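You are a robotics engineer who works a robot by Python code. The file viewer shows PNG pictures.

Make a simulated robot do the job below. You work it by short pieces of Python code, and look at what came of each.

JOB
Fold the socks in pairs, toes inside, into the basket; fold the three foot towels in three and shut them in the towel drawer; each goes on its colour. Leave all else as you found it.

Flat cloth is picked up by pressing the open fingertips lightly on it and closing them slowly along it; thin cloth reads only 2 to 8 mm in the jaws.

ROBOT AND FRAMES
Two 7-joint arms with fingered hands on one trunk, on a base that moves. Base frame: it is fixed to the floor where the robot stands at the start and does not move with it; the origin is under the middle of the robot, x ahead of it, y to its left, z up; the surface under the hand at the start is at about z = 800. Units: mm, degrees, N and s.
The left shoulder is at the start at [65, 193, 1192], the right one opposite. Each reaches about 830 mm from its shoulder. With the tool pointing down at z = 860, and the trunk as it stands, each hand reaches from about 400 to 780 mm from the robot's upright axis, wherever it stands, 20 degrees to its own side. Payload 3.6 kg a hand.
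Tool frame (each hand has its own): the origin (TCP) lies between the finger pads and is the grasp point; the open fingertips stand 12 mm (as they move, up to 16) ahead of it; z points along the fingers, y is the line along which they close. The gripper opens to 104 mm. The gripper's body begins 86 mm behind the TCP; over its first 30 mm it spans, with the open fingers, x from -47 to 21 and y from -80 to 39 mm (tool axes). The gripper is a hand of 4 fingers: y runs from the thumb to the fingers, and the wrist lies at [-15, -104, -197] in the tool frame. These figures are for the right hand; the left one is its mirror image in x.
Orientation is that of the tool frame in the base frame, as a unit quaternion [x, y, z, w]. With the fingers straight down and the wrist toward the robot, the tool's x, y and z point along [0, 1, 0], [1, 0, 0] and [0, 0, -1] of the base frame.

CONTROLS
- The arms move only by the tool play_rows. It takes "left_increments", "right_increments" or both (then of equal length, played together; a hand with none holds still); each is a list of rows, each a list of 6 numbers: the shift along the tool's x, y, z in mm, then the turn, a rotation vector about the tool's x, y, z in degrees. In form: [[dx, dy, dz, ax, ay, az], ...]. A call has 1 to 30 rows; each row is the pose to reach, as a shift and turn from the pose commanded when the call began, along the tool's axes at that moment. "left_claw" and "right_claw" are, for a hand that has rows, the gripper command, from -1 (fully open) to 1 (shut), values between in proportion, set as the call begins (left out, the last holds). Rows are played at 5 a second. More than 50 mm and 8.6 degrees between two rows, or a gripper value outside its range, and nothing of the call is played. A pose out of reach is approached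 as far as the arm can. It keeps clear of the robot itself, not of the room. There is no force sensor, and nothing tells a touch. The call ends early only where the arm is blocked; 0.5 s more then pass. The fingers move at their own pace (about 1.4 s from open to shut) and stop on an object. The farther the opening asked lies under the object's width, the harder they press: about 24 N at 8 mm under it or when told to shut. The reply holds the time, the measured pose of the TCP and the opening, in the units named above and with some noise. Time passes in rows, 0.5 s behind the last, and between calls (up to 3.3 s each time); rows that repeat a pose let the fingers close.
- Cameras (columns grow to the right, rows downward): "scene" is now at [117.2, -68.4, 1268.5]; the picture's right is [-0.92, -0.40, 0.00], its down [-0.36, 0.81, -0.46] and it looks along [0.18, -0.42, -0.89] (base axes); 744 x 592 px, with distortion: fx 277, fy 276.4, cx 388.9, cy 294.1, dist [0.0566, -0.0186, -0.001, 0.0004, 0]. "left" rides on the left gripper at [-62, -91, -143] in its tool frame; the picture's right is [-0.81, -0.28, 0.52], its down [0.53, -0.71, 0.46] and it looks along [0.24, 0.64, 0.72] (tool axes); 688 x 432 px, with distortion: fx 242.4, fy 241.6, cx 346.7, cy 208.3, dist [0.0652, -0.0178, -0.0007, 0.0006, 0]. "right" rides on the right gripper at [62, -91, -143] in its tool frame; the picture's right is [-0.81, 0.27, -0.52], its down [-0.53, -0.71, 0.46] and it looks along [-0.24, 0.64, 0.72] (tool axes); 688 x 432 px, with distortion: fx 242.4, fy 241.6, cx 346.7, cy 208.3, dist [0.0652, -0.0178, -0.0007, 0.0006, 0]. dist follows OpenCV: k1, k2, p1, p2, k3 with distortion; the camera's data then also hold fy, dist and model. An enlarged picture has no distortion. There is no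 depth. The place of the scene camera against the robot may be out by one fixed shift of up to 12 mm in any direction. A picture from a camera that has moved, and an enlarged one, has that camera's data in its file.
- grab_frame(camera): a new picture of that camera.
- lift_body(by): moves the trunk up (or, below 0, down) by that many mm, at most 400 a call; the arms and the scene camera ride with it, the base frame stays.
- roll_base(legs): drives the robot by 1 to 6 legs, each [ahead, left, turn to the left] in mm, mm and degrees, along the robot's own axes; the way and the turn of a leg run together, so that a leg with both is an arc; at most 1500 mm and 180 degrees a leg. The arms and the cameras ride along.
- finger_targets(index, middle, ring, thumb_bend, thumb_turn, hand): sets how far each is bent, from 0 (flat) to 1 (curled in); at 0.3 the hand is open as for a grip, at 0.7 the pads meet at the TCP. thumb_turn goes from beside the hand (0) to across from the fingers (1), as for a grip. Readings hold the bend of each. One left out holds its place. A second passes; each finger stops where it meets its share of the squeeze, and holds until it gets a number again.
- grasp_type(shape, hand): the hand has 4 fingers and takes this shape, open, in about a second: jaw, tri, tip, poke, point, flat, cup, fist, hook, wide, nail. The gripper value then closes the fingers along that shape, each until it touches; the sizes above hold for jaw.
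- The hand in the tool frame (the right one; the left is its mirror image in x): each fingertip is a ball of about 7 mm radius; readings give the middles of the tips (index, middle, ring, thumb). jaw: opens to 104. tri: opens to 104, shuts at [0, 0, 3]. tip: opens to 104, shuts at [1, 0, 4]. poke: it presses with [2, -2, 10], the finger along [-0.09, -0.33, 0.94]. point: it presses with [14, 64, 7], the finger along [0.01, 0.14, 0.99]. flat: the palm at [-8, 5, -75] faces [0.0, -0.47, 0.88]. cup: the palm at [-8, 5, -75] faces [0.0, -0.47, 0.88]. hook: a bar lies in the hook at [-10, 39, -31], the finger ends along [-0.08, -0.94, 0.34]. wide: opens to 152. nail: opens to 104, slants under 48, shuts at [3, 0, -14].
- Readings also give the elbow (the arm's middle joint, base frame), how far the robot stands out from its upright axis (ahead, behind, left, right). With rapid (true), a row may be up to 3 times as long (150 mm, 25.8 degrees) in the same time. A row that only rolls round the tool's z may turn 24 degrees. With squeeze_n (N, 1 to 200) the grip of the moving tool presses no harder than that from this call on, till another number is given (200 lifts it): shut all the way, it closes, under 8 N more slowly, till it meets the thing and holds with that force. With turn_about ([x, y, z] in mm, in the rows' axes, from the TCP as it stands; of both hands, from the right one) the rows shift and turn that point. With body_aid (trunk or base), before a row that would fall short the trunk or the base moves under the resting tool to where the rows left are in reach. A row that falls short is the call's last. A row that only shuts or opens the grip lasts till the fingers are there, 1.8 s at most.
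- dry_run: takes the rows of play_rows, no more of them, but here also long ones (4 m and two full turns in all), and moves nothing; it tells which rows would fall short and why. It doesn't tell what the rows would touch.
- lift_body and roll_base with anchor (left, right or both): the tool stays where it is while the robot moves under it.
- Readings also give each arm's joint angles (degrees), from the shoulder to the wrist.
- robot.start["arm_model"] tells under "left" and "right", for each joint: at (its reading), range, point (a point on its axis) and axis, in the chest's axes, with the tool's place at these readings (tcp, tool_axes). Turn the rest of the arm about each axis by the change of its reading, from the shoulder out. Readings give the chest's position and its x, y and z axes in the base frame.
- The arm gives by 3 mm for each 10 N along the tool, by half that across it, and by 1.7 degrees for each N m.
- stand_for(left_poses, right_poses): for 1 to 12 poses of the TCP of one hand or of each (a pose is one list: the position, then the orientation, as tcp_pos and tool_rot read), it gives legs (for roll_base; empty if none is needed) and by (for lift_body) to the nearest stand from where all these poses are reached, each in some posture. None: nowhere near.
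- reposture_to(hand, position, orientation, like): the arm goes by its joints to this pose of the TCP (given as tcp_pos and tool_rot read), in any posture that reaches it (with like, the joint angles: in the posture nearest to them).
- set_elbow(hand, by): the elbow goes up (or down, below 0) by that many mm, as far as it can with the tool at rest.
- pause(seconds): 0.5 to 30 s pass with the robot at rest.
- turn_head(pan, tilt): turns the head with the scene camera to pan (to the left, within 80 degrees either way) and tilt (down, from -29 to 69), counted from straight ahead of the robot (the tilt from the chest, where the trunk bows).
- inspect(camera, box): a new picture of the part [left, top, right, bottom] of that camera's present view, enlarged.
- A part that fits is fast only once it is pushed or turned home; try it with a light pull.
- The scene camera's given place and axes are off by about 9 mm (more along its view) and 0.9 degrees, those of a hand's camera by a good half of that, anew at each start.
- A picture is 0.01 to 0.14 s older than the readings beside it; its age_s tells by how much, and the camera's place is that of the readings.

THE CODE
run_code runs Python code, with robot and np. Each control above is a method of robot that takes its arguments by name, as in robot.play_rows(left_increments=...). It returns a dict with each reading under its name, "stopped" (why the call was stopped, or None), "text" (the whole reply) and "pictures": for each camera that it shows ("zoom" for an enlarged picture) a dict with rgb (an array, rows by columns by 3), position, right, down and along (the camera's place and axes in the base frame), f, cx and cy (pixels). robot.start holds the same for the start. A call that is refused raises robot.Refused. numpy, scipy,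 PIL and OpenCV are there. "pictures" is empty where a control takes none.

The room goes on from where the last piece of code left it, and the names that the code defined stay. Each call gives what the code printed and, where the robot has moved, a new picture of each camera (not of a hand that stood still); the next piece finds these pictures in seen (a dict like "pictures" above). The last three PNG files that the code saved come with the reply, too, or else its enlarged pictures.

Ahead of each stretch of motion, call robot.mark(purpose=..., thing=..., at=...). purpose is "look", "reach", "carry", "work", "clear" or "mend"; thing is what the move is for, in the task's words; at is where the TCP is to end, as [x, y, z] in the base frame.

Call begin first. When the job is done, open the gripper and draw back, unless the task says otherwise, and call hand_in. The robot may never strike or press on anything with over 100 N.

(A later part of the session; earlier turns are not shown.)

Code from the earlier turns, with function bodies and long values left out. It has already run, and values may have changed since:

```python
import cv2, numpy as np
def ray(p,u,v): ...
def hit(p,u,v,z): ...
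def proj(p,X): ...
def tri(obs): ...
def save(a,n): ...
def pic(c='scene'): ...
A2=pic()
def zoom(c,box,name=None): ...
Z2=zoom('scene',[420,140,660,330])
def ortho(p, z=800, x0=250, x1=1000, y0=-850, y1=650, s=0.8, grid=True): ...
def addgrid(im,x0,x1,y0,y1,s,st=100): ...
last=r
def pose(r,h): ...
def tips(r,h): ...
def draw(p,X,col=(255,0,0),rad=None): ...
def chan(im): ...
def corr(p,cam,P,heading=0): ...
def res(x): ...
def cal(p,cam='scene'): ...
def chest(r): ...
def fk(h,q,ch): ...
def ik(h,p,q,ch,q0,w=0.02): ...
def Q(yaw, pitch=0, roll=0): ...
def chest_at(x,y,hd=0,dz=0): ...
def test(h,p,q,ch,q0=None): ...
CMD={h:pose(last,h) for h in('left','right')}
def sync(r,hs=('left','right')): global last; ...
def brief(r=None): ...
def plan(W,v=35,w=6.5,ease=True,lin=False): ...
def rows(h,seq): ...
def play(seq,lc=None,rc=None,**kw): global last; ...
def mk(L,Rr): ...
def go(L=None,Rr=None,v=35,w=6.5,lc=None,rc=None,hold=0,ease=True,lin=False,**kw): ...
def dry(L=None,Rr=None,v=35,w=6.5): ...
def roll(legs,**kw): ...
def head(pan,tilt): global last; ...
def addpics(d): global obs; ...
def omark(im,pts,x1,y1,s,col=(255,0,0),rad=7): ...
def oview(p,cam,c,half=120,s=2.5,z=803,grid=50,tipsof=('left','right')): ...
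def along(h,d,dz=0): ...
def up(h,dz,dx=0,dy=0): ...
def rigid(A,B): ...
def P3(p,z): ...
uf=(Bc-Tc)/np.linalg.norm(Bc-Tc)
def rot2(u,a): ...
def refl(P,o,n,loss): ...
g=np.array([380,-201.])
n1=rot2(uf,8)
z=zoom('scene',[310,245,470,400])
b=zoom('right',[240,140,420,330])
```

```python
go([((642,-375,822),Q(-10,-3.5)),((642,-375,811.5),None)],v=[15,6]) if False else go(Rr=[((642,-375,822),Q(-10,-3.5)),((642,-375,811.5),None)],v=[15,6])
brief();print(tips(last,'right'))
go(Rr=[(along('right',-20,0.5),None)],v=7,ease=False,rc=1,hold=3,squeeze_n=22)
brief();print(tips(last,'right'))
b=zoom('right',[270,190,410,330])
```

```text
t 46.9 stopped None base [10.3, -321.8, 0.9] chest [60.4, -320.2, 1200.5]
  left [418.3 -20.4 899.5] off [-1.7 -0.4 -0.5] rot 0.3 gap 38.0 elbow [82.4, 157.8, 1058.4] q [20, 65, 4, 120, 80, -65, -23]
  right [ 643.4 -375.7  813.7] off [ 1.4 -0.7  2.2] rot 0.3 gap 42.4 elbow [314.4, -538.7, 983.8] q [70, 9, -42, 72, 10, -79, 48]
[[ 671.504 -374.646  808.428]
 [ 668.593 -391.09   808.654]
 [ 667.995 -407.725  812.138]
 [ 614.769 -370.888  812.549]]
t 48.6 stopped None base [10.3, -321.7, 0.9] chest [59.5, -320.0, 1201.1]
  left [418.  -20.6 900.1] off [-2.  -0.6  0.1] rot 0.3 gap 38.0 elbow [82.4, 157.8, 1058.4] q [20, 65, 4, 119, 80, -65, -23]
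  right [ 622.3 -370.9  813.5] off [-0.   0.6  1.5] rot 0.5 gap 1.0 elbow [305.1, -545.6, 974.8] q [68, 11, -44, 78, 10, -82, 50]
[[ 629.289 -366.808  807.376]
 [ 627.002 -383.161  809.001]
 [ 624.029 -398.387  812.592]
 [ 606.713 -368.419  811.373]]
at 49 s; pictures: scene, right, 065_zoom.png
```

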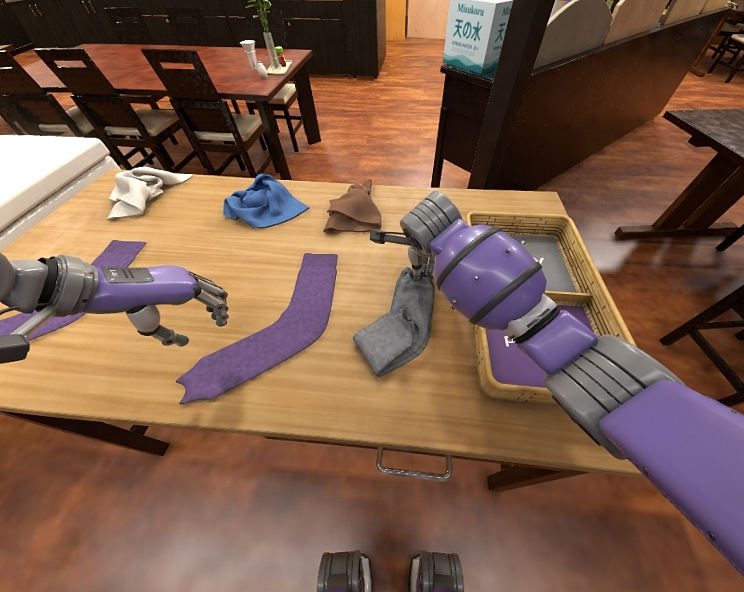

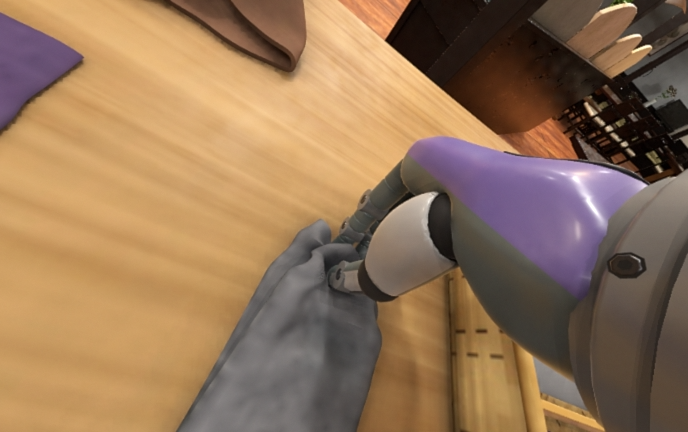

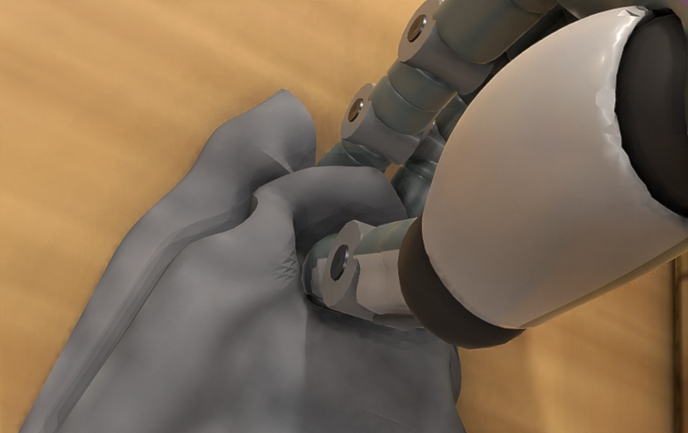

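```python
robot.mark(purpose="work", thing="fold the grey cuffs over the toes", at=[479,-325,832])
g=np.array([622,-371.]);n2=np.array([-.951,.309])
go(Rr=[(P3(g+n2*8,834),Q(-11,-2)),(P3(g+n2*32,862),Q(-14,1)),(P3(g+n2*72,876),Q(-18,6))],v=[14,20,20])
brief()
z=zoom('scene',[310,245,470,400]);b=zoom('right',[200,170,440,410]);a=zoom('left',[320,10,520,140])
```

```text
t 50.5 stopped None base [10.3, -321.7, 0.9] chest [60.4, -320.0, 1200.5]
  left [418.5 -20.7 900.1] off [-1.5 -0.7  0.1] rot 0.3 gap 38.0 elbow [82.4, 157.8, 1058.4] q [20, 65, 4, 120, 80, -65, -23]
  right [ 554.9 -349.2  878.2] off [ 1.4 -0.4  2.2] rot 0.2 gap 0.0 elbow [283.1, -546.3, 955.2] q [63, 11, -49, 104, -4, -101, 63]
at 50 s; pictures: scene, right, 068_zoom.png, 069_zoom.png, 070_zoom.png
```

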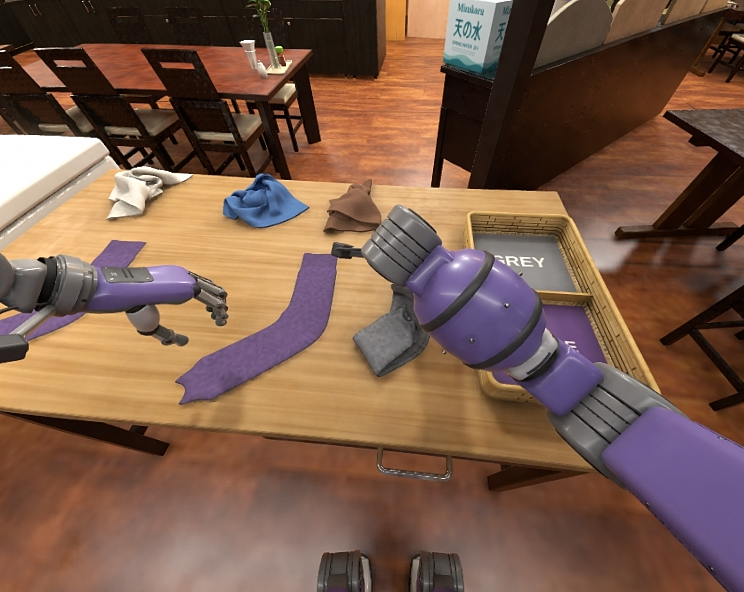

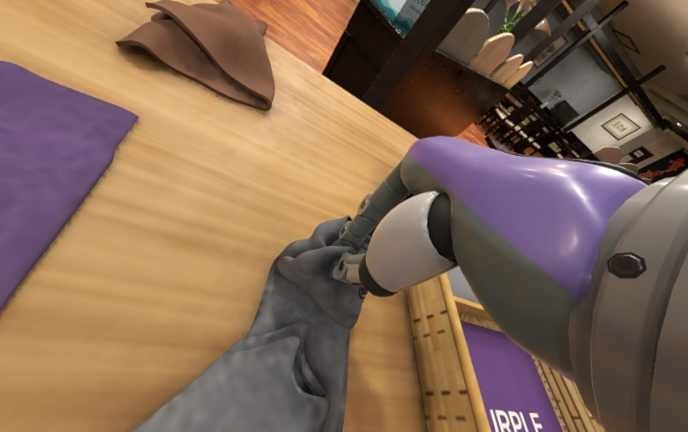

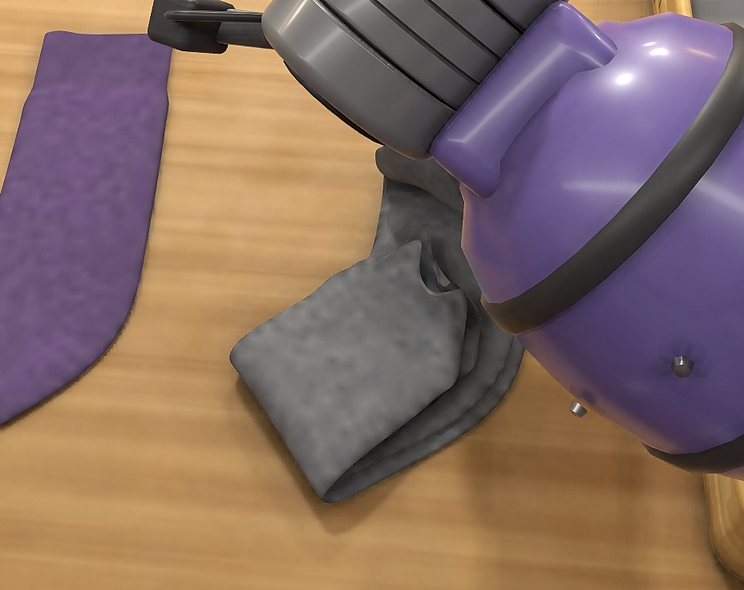

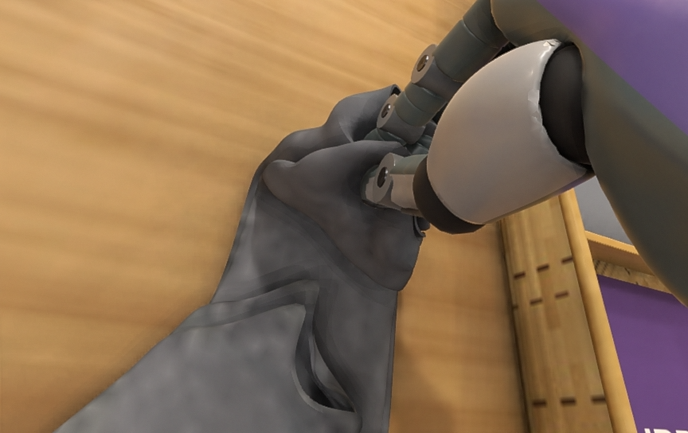

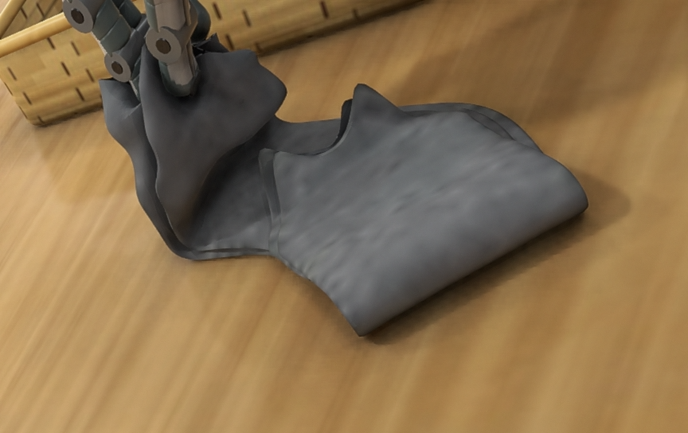

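```python
go(Rr=[(P3(g+n2*112,868),Q(-21,10)),(P3(g+n2*142,850),Q(-24,14)),(P3(g+n2*150,836),Q(-25,15))],v=[20,18,12])
brief()
a=zoom('left',[320,10,520,140])
robot.mark(purpose="clear", thing="grey cuffs", at=[450,-315,890])
go(Rr=[(P3(g+n2*168,838),Q(-25,12)),(P3(g+n2*182,852),Q(-22,10)),(P3(g+n2*182,885),Q(-15,10))],v=[7,10,20],rc=0.25,ease=False)
brief()
a=zoom('left',[320,10,520,140]);b=zoom('right',[200,170,440,410])
```

```text
t 52.3 stopped None base [10.3, -321.7, 0.9] chest [60.2, -320.0, 1200.9]
  left [418.4 -20.6 899.9] off [-1.6 -0.6 -0.1] rot 0.3 gap 38.0 elbow [82.4, 157.8, 1058.4] q [20, 65, 4, 119, 80, -65, -23]
  right [ 481.2 -323.6  835.1] off [ 1.8  1.  -0.9] rot 0.2 gap 0.0 elbow [237.4, -533.3, 923.8] q [54, 9, -63, 108, -25, -108, 77]
t 54.1 stopped None base [10.3, -321.7, 0.9] chest [60.3, -320.0, 1200.6]
  left [418.4 -20.7 899.9] off [-1.6 -0.7 -0.1] rot 0.3 gap 38.0 elbow [82.4, 157.8, 1058.4] q [20, 65, 4, 120, 80, -65, -23]
  right [ 450.2 -315.3  885.8] off [ 1.3 -0.5  0.8] rot 0.1 gap 39.4 elbow [246.7, -543.4, 928.0] q [55, 10, -60, 122, -16, -114, 67]
at 54 s; pictures: scene, right, 073_zoom.png, 075_zoom.png, 076_zoom.png
```

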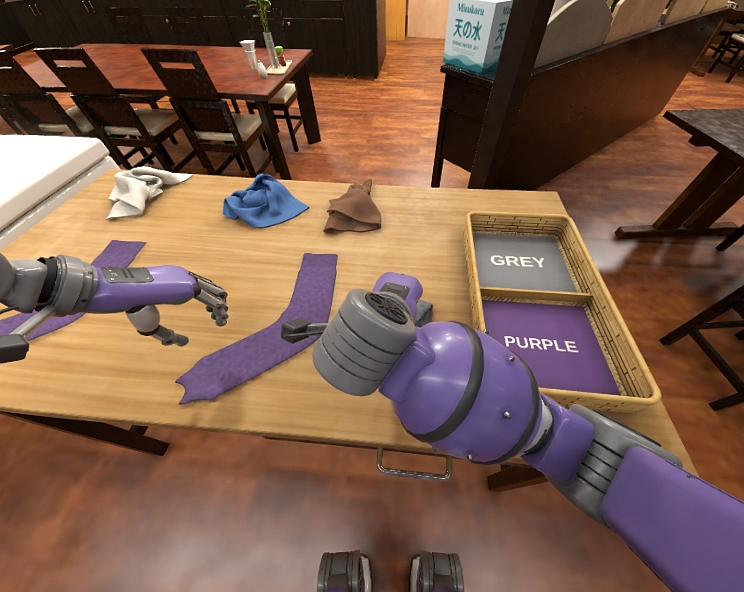

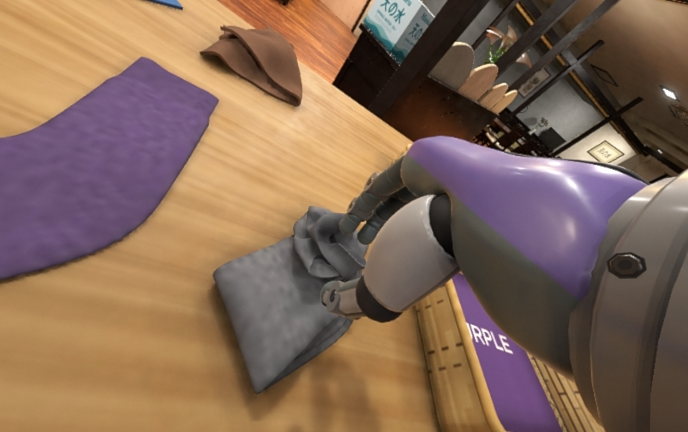

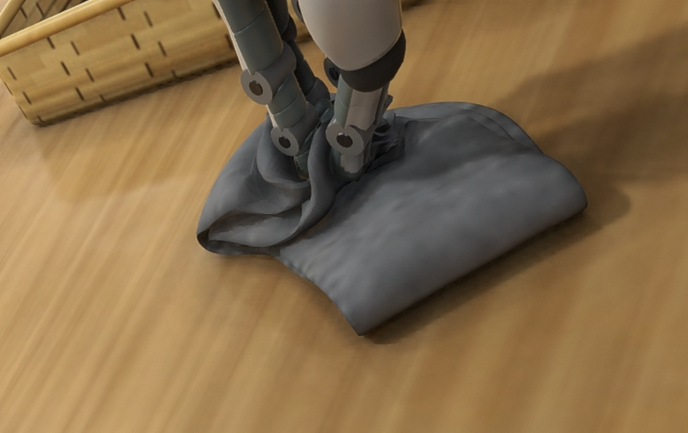

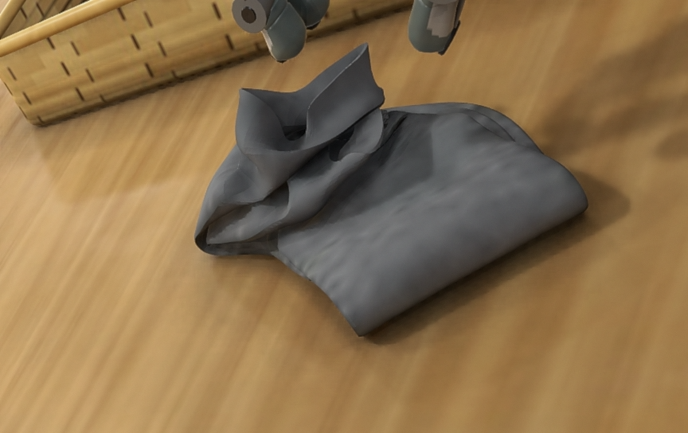

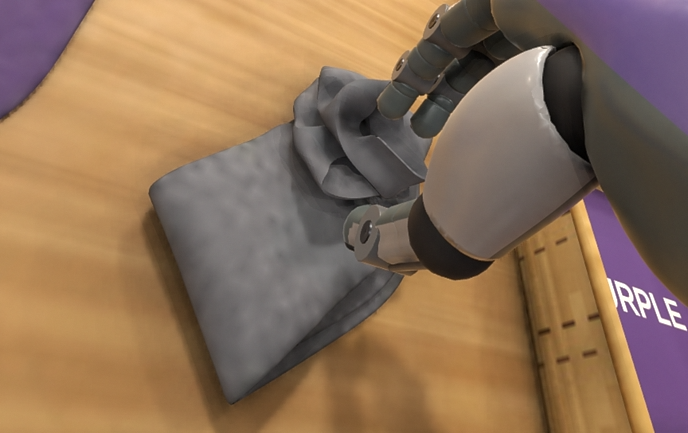

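```python
a=zoom('left',[365,15,455,100]);b=zoom('right',[280,195,400,300])
ca,cb=cal(a,'left'),cal(b,'right')
save(np.hstack([oview(b,'right',(480,-325),(70,80),5,z=815,grid=20),oview(a,'left',(480,-325),(70,80),5,z=815,grid=20)]),'o1.png')
save(np.hstack([a['rgb'],b['rgb']]),'z.png')
```

```text
at 54 s; pictures: o1.png, z.png
```

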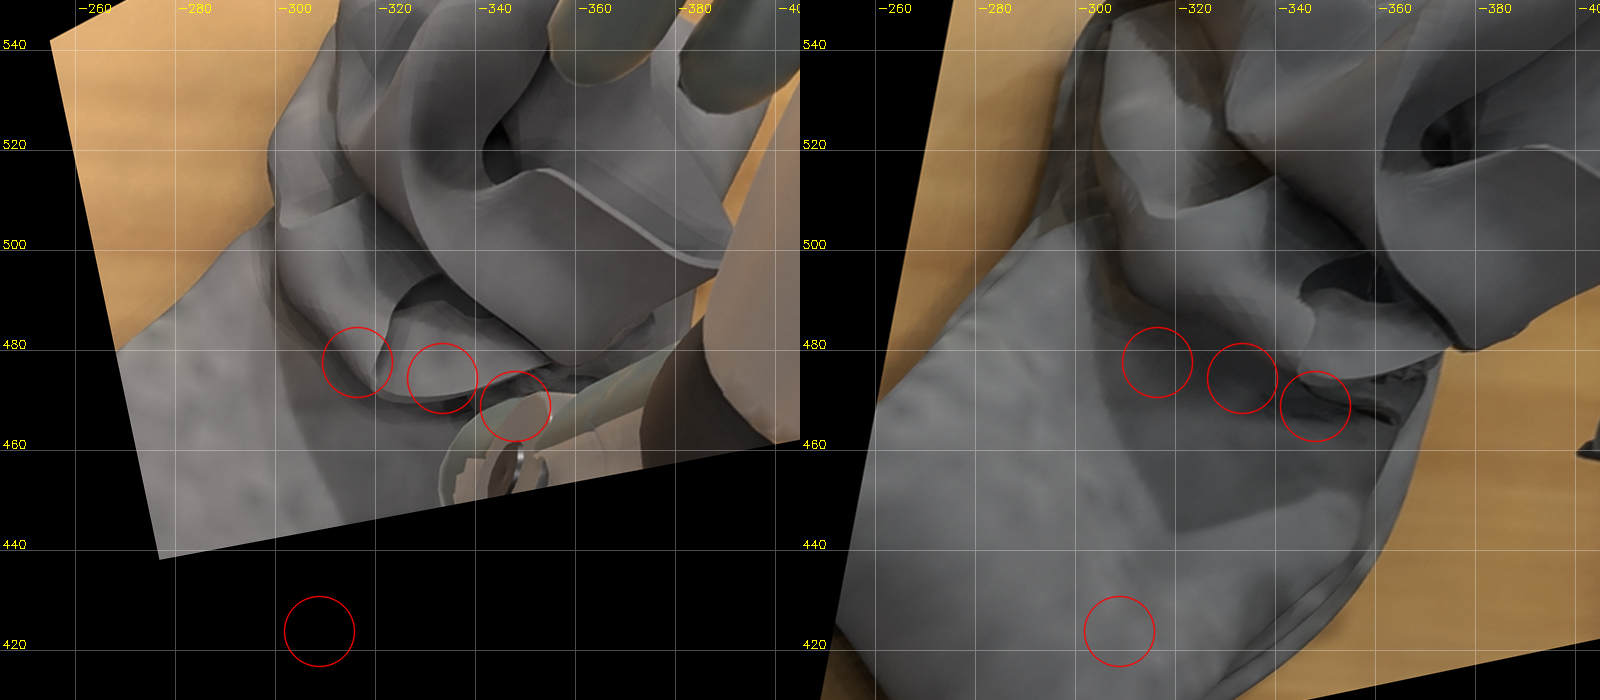

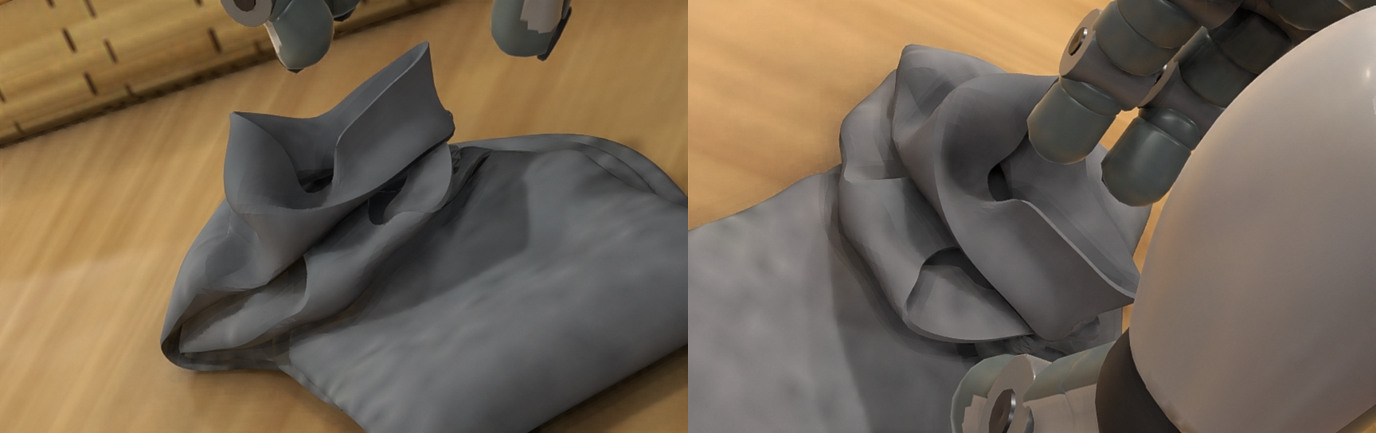

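```python
print(tri([(ca,428,43),(cb,447,298)]),tri([(ca,335,150),(cb,332,200)]),tri([(ca,305,256),(cb,213,179)]),tri([(ca,372,197),(cb,235,262)]),tri([(ca,285,360),(cb,140,172)]),sep='\n')
ch=chest(last)
for p,q in [((470,-330,885),Q(-18,-5)),((470,-330,832),Q(-18,-5)),((385,-300,830),Q(-18,-5)),((385,-300,830),Q(10,-5))]:
    print(test('right',p,q,ch,np.array(last['right_joint angles'])))
dry(Rr=[((470,-330,885),Q(-10,-4)),((470,-330,832),Q(-10,-4)),((385,-300,830),Q(-10,-4))])
```

```text
(array([ 470.228, -357.743,  852.547]), [0.02848053758658461, 0.028480537586616395])
(array([ 489.241, -330.467,  848.379]), [0.013024335748497859, 0.013024335748332774])
(array([ 493.939, -306.407,  836.612]), [0.4281716184496691, 0.42817161844971535])
(array([ 470.527, -308.695,  845.785]), [2.0080312690025894, 2.008031269002536])
(array([ 507.082, -297.872,  812.479]), [0.05733855179204968, 0.057338551792146676])
right [ 470 -330  885] err 0.0 q [  49.   -2.  -37.  115.  -16. -115.   47.] elbow [ 223. -481.  914.]
right [ 470 -330  832] err 0.0 q [  53.   10.  -49.  111.   -3. -108.   65.] elbow [ 241. -542.  923.]
right [ 385 -300  830] err 0.0 q [  41.    4.  -54.  121.  -18. -115.   64.] elbow [ 178. -510.  894.]
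right [ 385 -300  830] err 0.0 q [  50.   18.  -60.  126.    4. -102.   55.] elbow [ 219. -582.  919.]
every row is in reach
right fingertips at the last pose, as now bent (base frame): [[413.0, -298.0, 825.0], [411.0, -315.0, 824.0], [408.0, -331.0, 828.0], [359.0, -295.0, 829.0]]
at 54 s; pictures: scene
```

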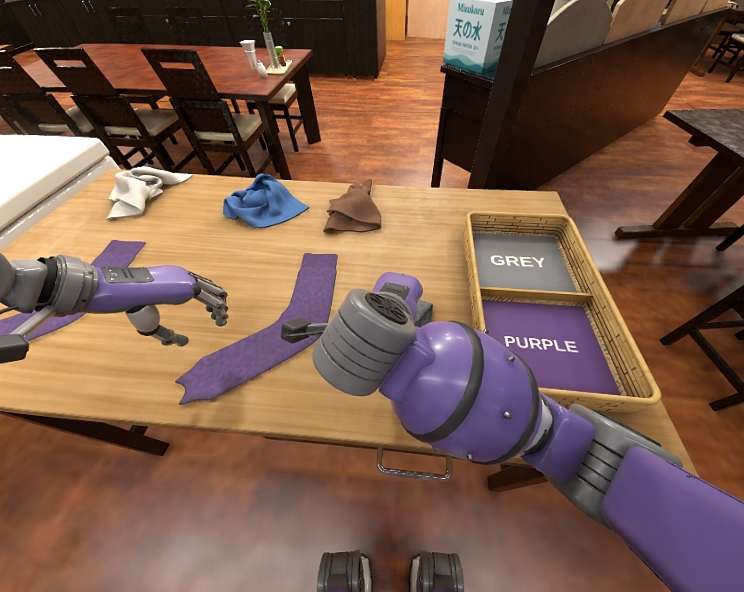

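```python
robot.mark(purpose="work", thing="stroke the grey cuffs flat over the toes", at=[392,-288,835])
go(Rr=[((480,-321,876),Q(-14,-2)),((486,-322,850),Q(-14,-6)),((483,-321,838),Q(-14,-6)),((435,-304,835),None),((395,-290,835),Q(-12,-5)),((385,-287,860),Q(-6,0))],v=[18,12,8,12,12,16],rc=-0.55)
brief()
a=zoom('left',[350,10,520,130]);b=zoom('right',[220,130,440,350])
```

```text
t 58.0 stopped None base [10.3, -321.7, 0.9] chest [60.4, -319.9, 1200.5]
  left [418.5 -20.6 899.9] off [-1.5 -0.6 -0.1] rot 0.3 gap 38.0 elbow [82.4, 157.8, 1058.4] q [20, 65, 4, 120, 80, -65, -23]
  right [ 386.6 -285.2  860. ] off [1.6 1.8 0. ] rot 0.2 gap 81.0 elbow [221.5, -532.8, 912.7] q [50, 9, -62, 125, -10, -115, 64]
at 58 s; pictures: scene, right, 083_zoom.png, 084_zoom.png
```

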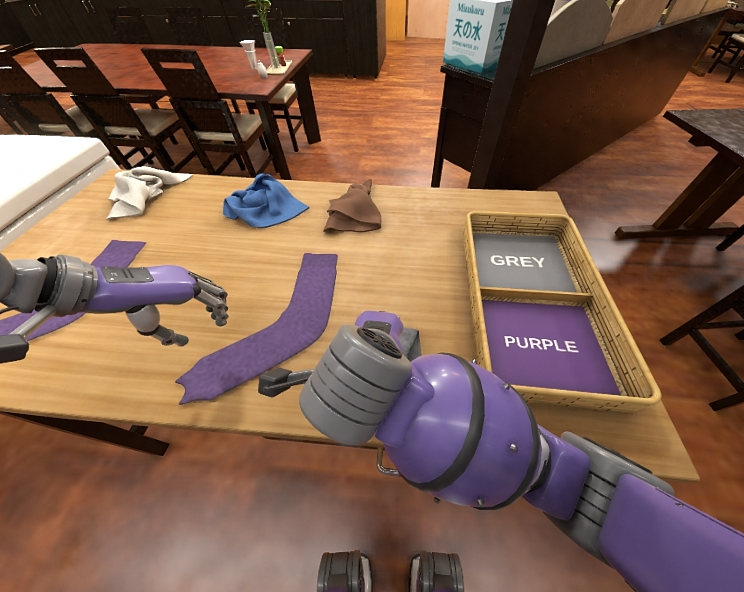

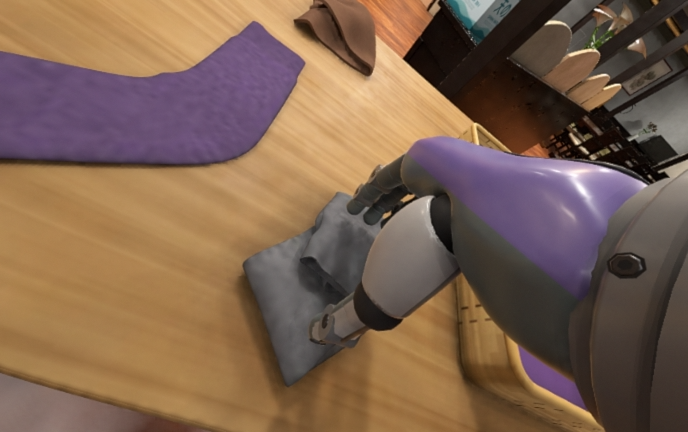

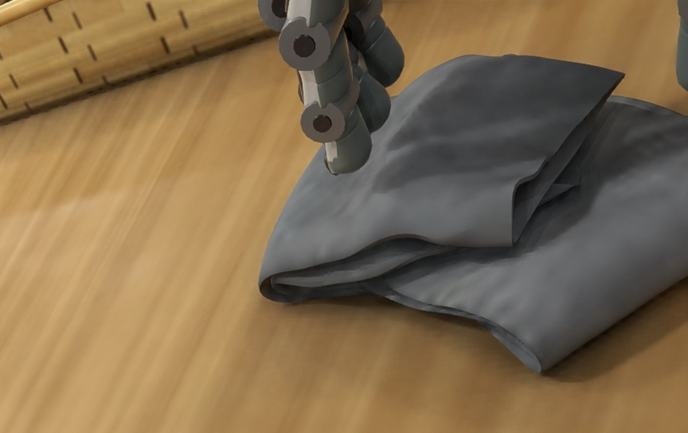

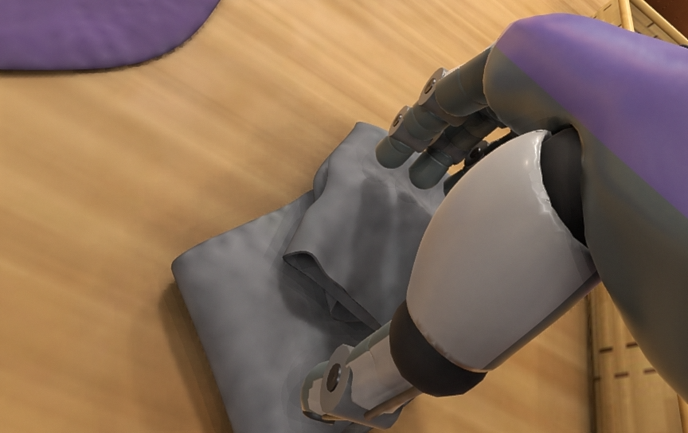

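```python
robot.mark(purpose="reach", thing="folded grey pair", at=[445,-315,815])
go(Rr=[((415,-305,878),Q(22,0)),((440,-320,880),Q(50,0))],v=25,w=8,rc=-1)
brief()
z=zoom('scene',[330,290,450,410]);a=zoom('left',[350,10,540,140])
save(np.hstack([oview(z,'scene',(440,-305),(100,110),4,z=812,grid=20),oview(a,'left',(440,-305),(100,110),4,z=812,grid=20)]),'o1.png')
```

```text
t 60.0 stopped None base [10.3, -321.7, 0.9] chest [59.4, -320.4, 1201.2]
  left [418.5 -20.7 899.9] off [-1.5 -0.7 -0.1] rot 0.3 gap 38.0 elbow [82.4, 157.8, 1058.4] q [20, 65, 4, 119, 80, -65, -23]
  right [ 441.1 -319.9  880.1] off [1.1 0.1 0.1] rot 0.2 gap 97.0 elbow [258.7, -647.2, 971.7] q [61, 30, -50, 122, 41, -80, 15]
at 60 s; pictures: scene, right, o1.png
```

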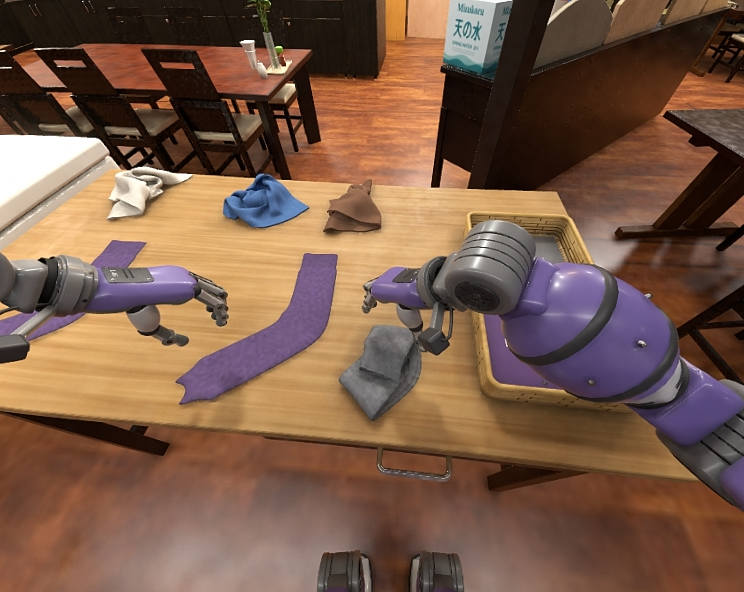

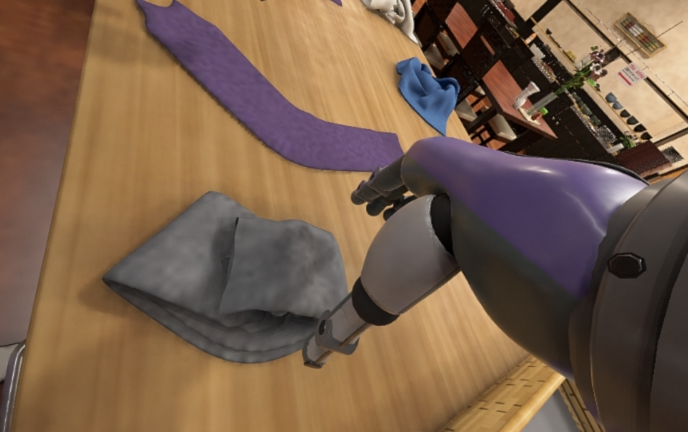

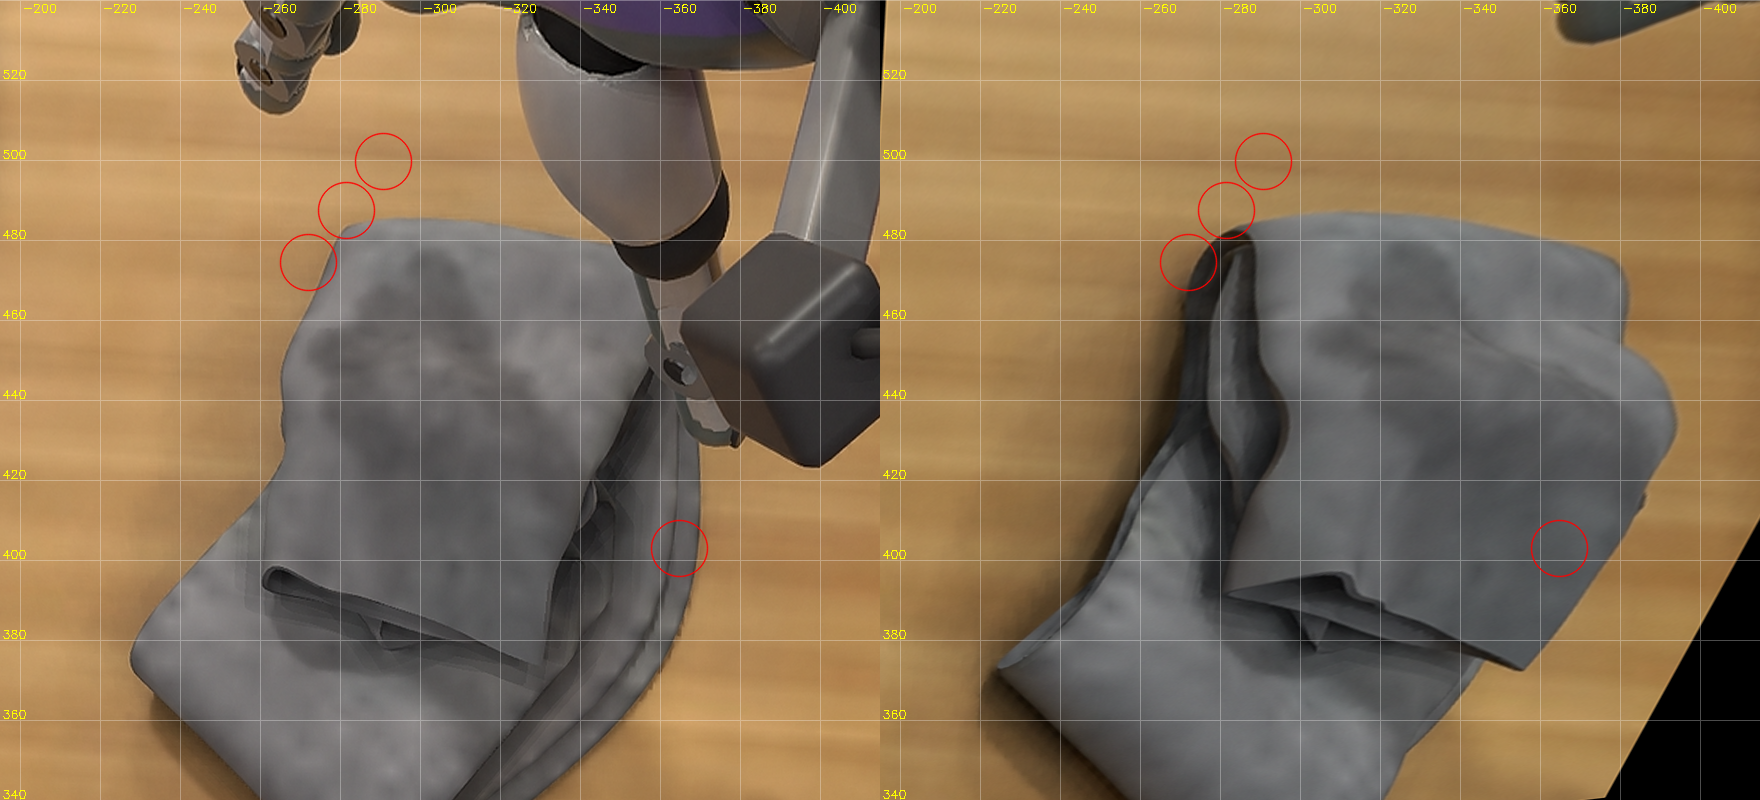

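```python
go(Rr=[((414,-289,858),Q(76,-6)),((411.5,-287,830),Q(78,-8)),((411.5,-287,816),None)],v=[20,15,7],w=8,rc=-0.33)
brief();print(tips(last,'right'))
b=zoom('right',[200,150,420,370])
go(Rr=[(along('right',-30,-2),Q(78,-13))],v=7,ease=False,rc=1,hold=3,squeeze_n=20)
brief();print(tips(last,'right'))
b=zoom('right',[200,150,420,370]);a=zoom('left',[370,10,540,140])
```

```text
t 64.2 stopped None base [10.3, -321.7, 0.9] chest [59.2, -320.4, 1201.2]
  left [418.3 -20.6 900. ] off [-1.7 -0.6  0. ] rot 0.3 gap 38.0 elbow [82.4, 157.8, 1058.4] q [20, 65, 4, 119, 80, -65, -23]
  right [ 413.9 -286.4  817.1] off [2.4 0.6 1.1] rot 0.3 gap 69.8 elbow [281.2, -613.2, 973.1] q [65, 24, -60, 108, 53, -77, -12]
[[ 417.241 -244.72   807.004]
 [ 431.389 -249.365  806.853]
 [ 448.484 -250.659  810.483]
 [ 404.898 -327.823  820.25 ]]
t 66.2 stopped None base [10.3, -321.8, 0.9] chest [58.9, -320.2, 1201.2]
  left [418.1 -20.5 900. ] off [-1.9 -0.5  0. ] rot 0.3 gap 38.0 elbow [82.4, 157.8, 1058.4] q [20, 65, 4, 119, 80, -65, -23]
  right [ 407.5 -313.   816.7] off [2.2 3.3 2.7] rot 1.0 gap 34.0 elbow [277.9, -626.6, 976.8] q [66, 27, -60, 111, 54, -80, -11]
[[ 408.126 -281.629  807.29 ]
 [ 421.114 -301.337  810.578]
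 [ 437.313 -304.041  813.967]
 [ 402.168 -338.067  818.782]]
at 66 s; pictures: scene, right, 091_zoom.png, 093_zoom.png, 094_zoom.png
```

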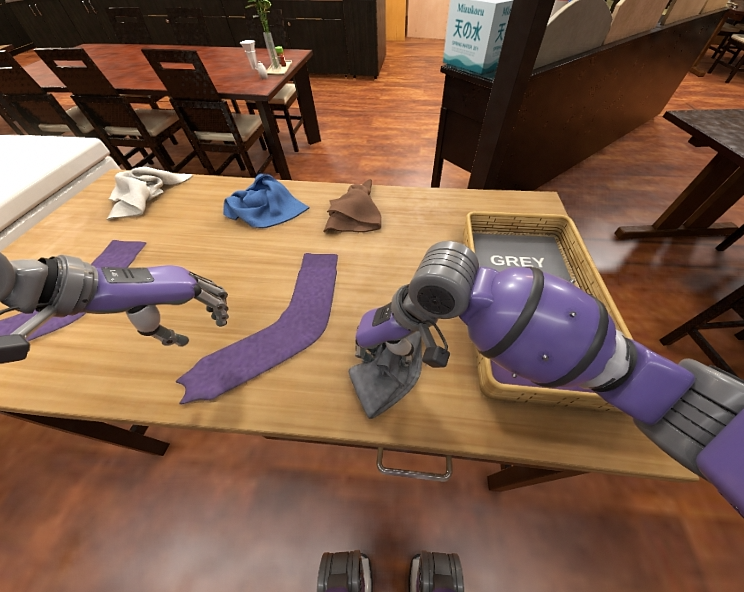

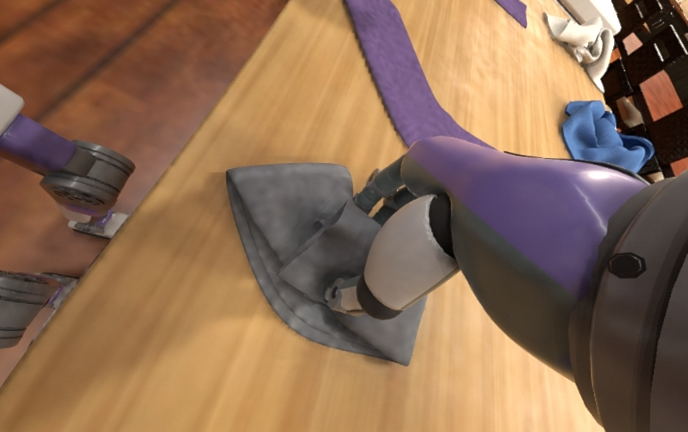

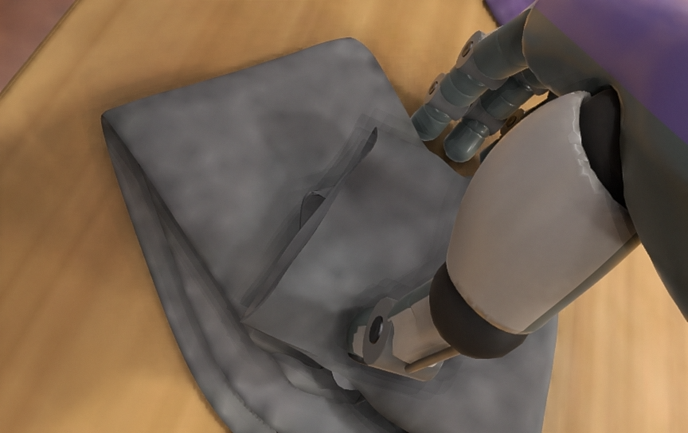

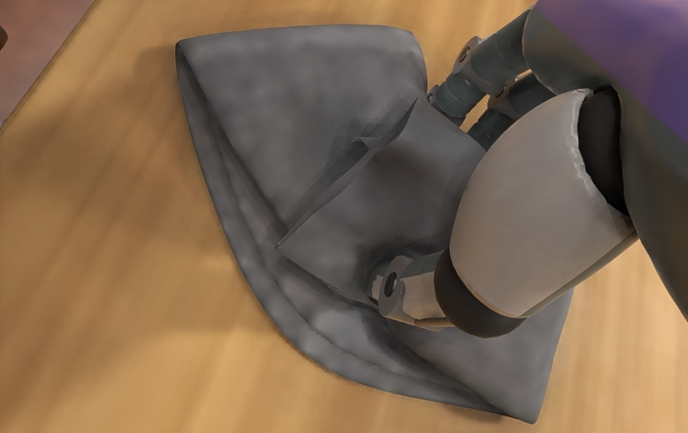

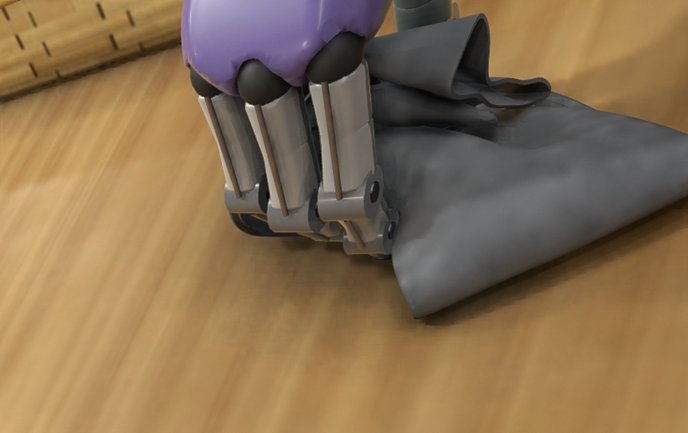

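```python
go(Rr=[up('right',3.5)],v=2,ease=False,rc=1,hold=3,squeeze_n=24)
brief();print(tips(last,'right'))
b=zoom('right',[200,150,420,370]);a=zoom('left',[370,10,540,140])
```

```text
t 70.2 stopped None base [10.3, -321.7, 0.9] chest [59.2, -320.4, 1201.2]
  left [418.4 -20.7 900.1] off [-1.6 -0.7  0.1] rot 0.3 gap 38.0 elbow [82.4, 157.8, 1058.4] q [20, 65, 4, 119, 80, -65, -23]
  right [ 408.2 -315.9  820.2] off [2.9 0.4 2.7] rot 0.2 gap 0.0 elbow [280.9, -627.0, 981.7] q [66, 27, -60, 111, 53, -82, -10]
[[ 402.459 -312.68   815.316]
 [ 415.801 -314.858  814.265]
 [ 435.947 -321.008  819.863]
 [ 402.52  -336.626  821.103]]
at 70 s; pictures: scene, right, 097_zoom.png, 098_zoom.png
```

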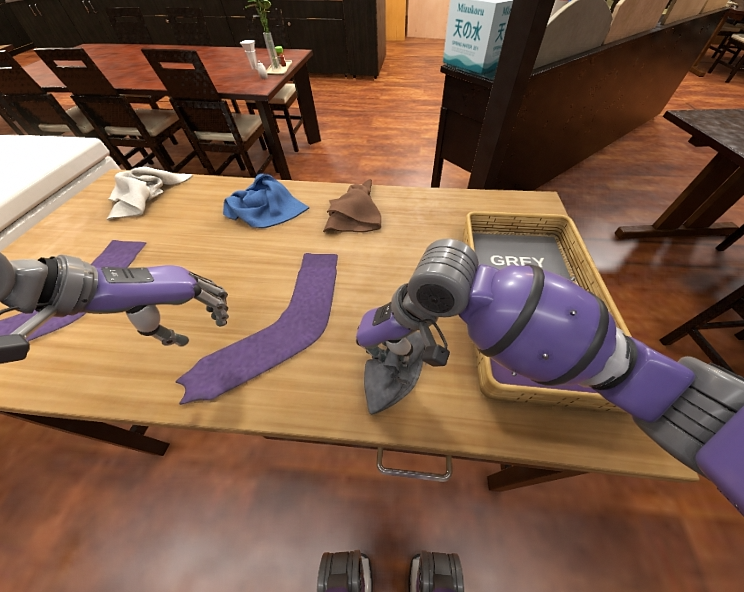

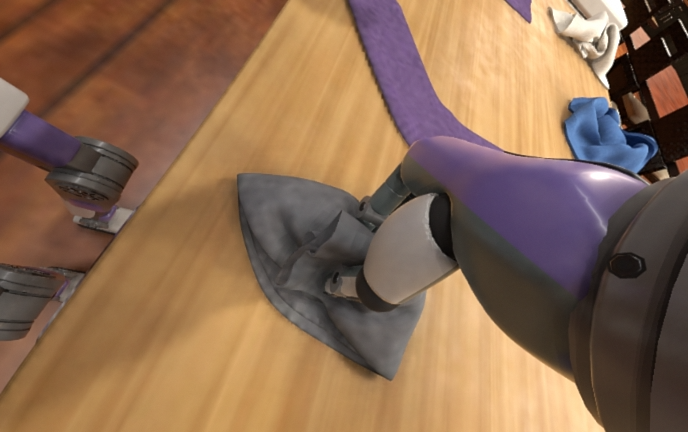

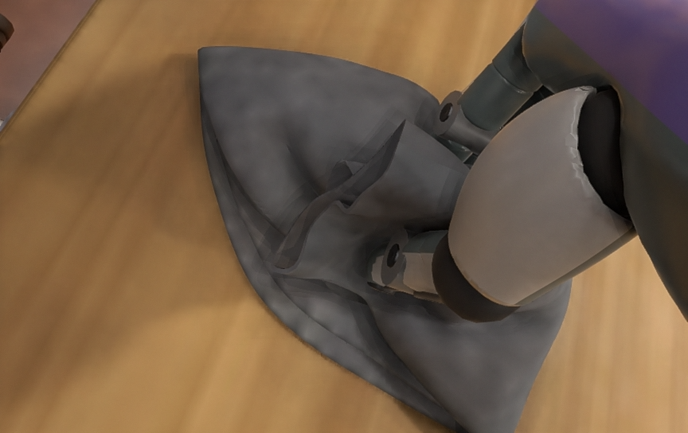

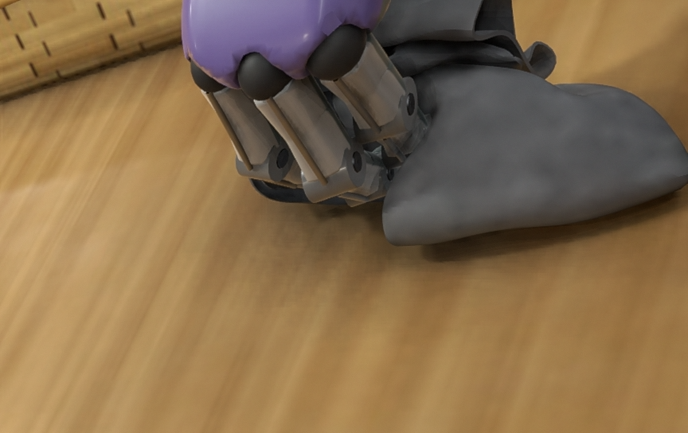

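```python
robot.mark(purpose="carry", thing="folded grey pair", at=[670,-610,825])
go(Rr=[up('right',20),(CMD['right'][0]+np.array([20,-15,135]),Q(72,-10))],v=[10,25])
brief()
p=cal(pic())
for uv in [(466,212),(567,214),(660,400),(485,392),(482,290),(592,297)]: print(uv,hit(p,*uv,860))
for uv in [(474,235),(555,237),(617,393),(487,384)]: print(uv,hit(p,*uv,806))
print(tri([(cal(A2),641,253),(p,662,400)]),tri([(cal(A2),515,161),(p,567,214)]),tri([(cal(A2),562,213),(p,592,296)]),tri([(cal(A2),512,180),(p,555,237)]))
b=zoom('right',[200,150,440,410]);a=zoom('left',[370,0,560,150])
```

```text
t 72.3 stopped None base [10.3, -321.8, 0.9] chest [59.7, -319.9, 1200.1]
  left [418.5 -20.6 900. ] off [-1.5 -0.6  0. ] rot 0.3 gap 38.0 elbow [82.4, 157.8, 1058.4] q [20, 65, 4, 120, 80, -65, -23]
  right [ 426.9 -331.6  952.5] off [ 1.6 -0.3  0. ] rot 0.3 gap 0.0 elbow [319.4, -635.3, 1033.0] q [78, 28, -50, 118, 66, -93, 1]
(466, 212) [ 782.156 -492.113  860.   ]
(567, 214) [ 773.165 -726.434  860.   ]
(660, 400) [ 340.351 -696.298  860.   ]
(485, 392) [ 343.25  -455.189  860.   ]
(482, 290) [ 536.998 -486.924  860.   ]
(592, 297) [ 523.722 -681.348  860.   ]
(474, 235) [ 761.84 -521.09  806.  ]
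(555, 237) [ 754.661 -717.967  806.   ]
(617, 393) [ 367.788 -684.362  806.   ]
(487, 384) [ 375.589 -478.934  806.   ]
(array([ 350.508, -708.843,  849.928]), [6.355749197572318, 6.355749197572328]) (array([ 771.754, -725.9  ,  859.773]), [1.0099809035325469, 1.0099809035329326]) (array([ 558.491, -718.608,  818.509]), [0.2710784115013259, 0.27107841150134504]) (array([ 739.4  , -706.426,  820.277]), [1.0953949083878078, 1.0953949083876844])
at 72 s; pictures: scene, right, 102_zoom.png, 103_zoom.png
```

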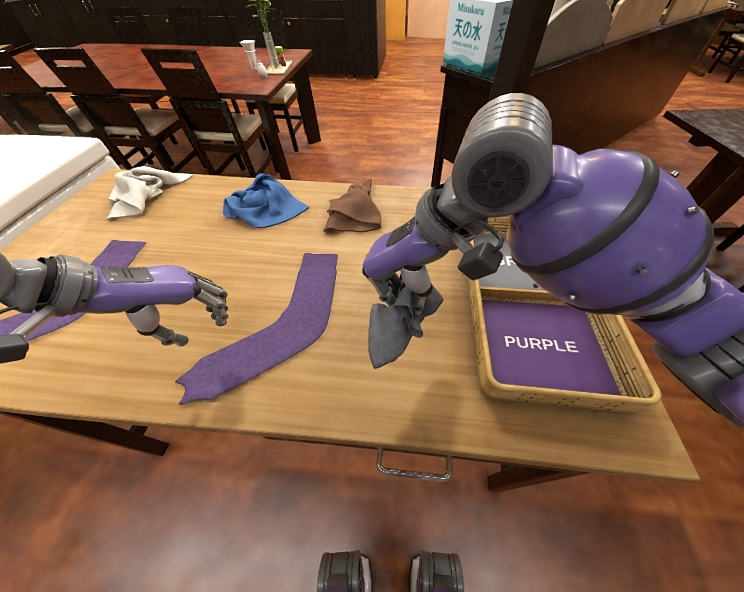

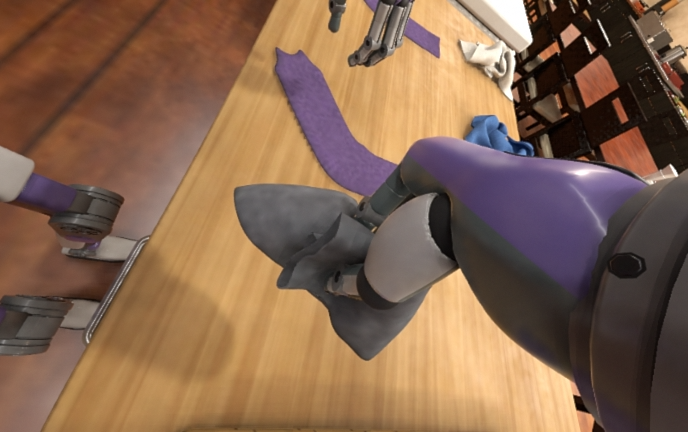

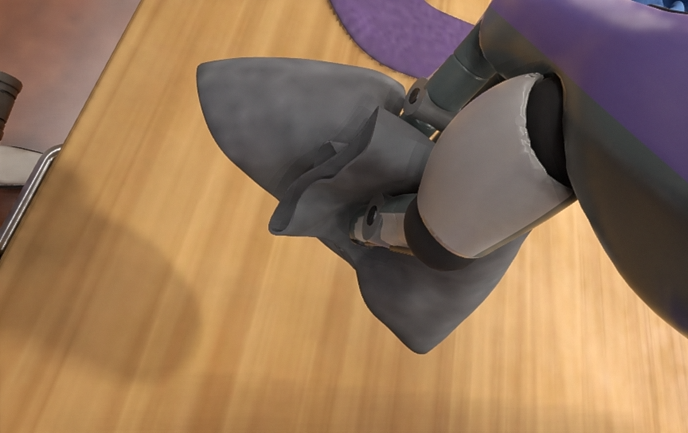

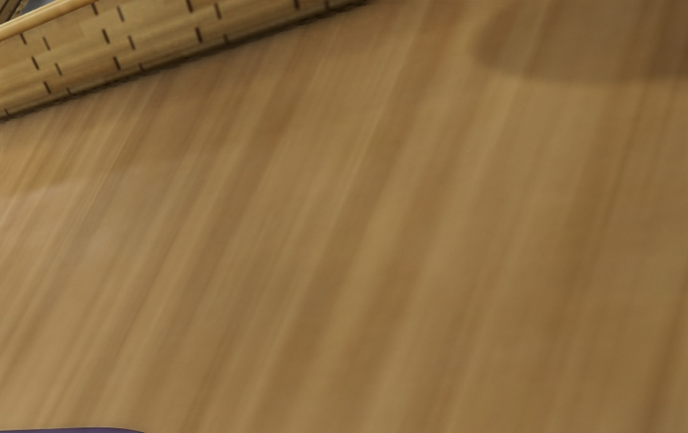

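```python
def zscan(p1,p2,c,h=35,zs=np.arange(790,830,2.)):
    o=[]
    for z_ in zs:
        a=cv2.cvtColor(ortho(p1,z_,c[0]-h,c[0]+h,c[1]-h,c[1]+h,2,False),cv2.COLOR_RGB2GRAY).astype(np.float32);b=cv2.cvtColor(ortho(p2,z_,c[0]-h,c[0]+h,c[1]-h,c[1]+h,2,False),cv2.COLOR_RGB2GRAY).astype(np.float32)
        o.append(cv2.matchTemplate(a,b,cv2.TM_CCOEFF_NORMED)[0,0])
    return zs[np.argmax(o)],max(o)
print(zscan(cal(Z2),cal(zoom('scene',[490,320,590,370])),(450,-590)))
yd=np.array([np.cos(np.radians(45)),np.sin(np.radians(45))]);tg=np.array([658,-608.])
W=[(P3((560,-520),955),Q(55,-8)),(P3(tg-yd*25,935),Q(45,-8)),(P3(tg-yd*25,868),Q(45,-8)),(P3(tg,826),Q(45,-10)),(P3(tg+yd*30,826),Q(45,-8))]
dry(Rr=W)
```

```text
(np.float64(806.0), np.float32(0.9260897))
every row is in reach
right fingertips at the last pose, as now bent (base frame): [[678.0, -580.0, 822.0], [692.0, -596.0, 821.0], [701.0, -606.0, 825.0], [667.0, -600.0, 825.0]]
at 73 s; pictures: scene, 105_zoom.png
```

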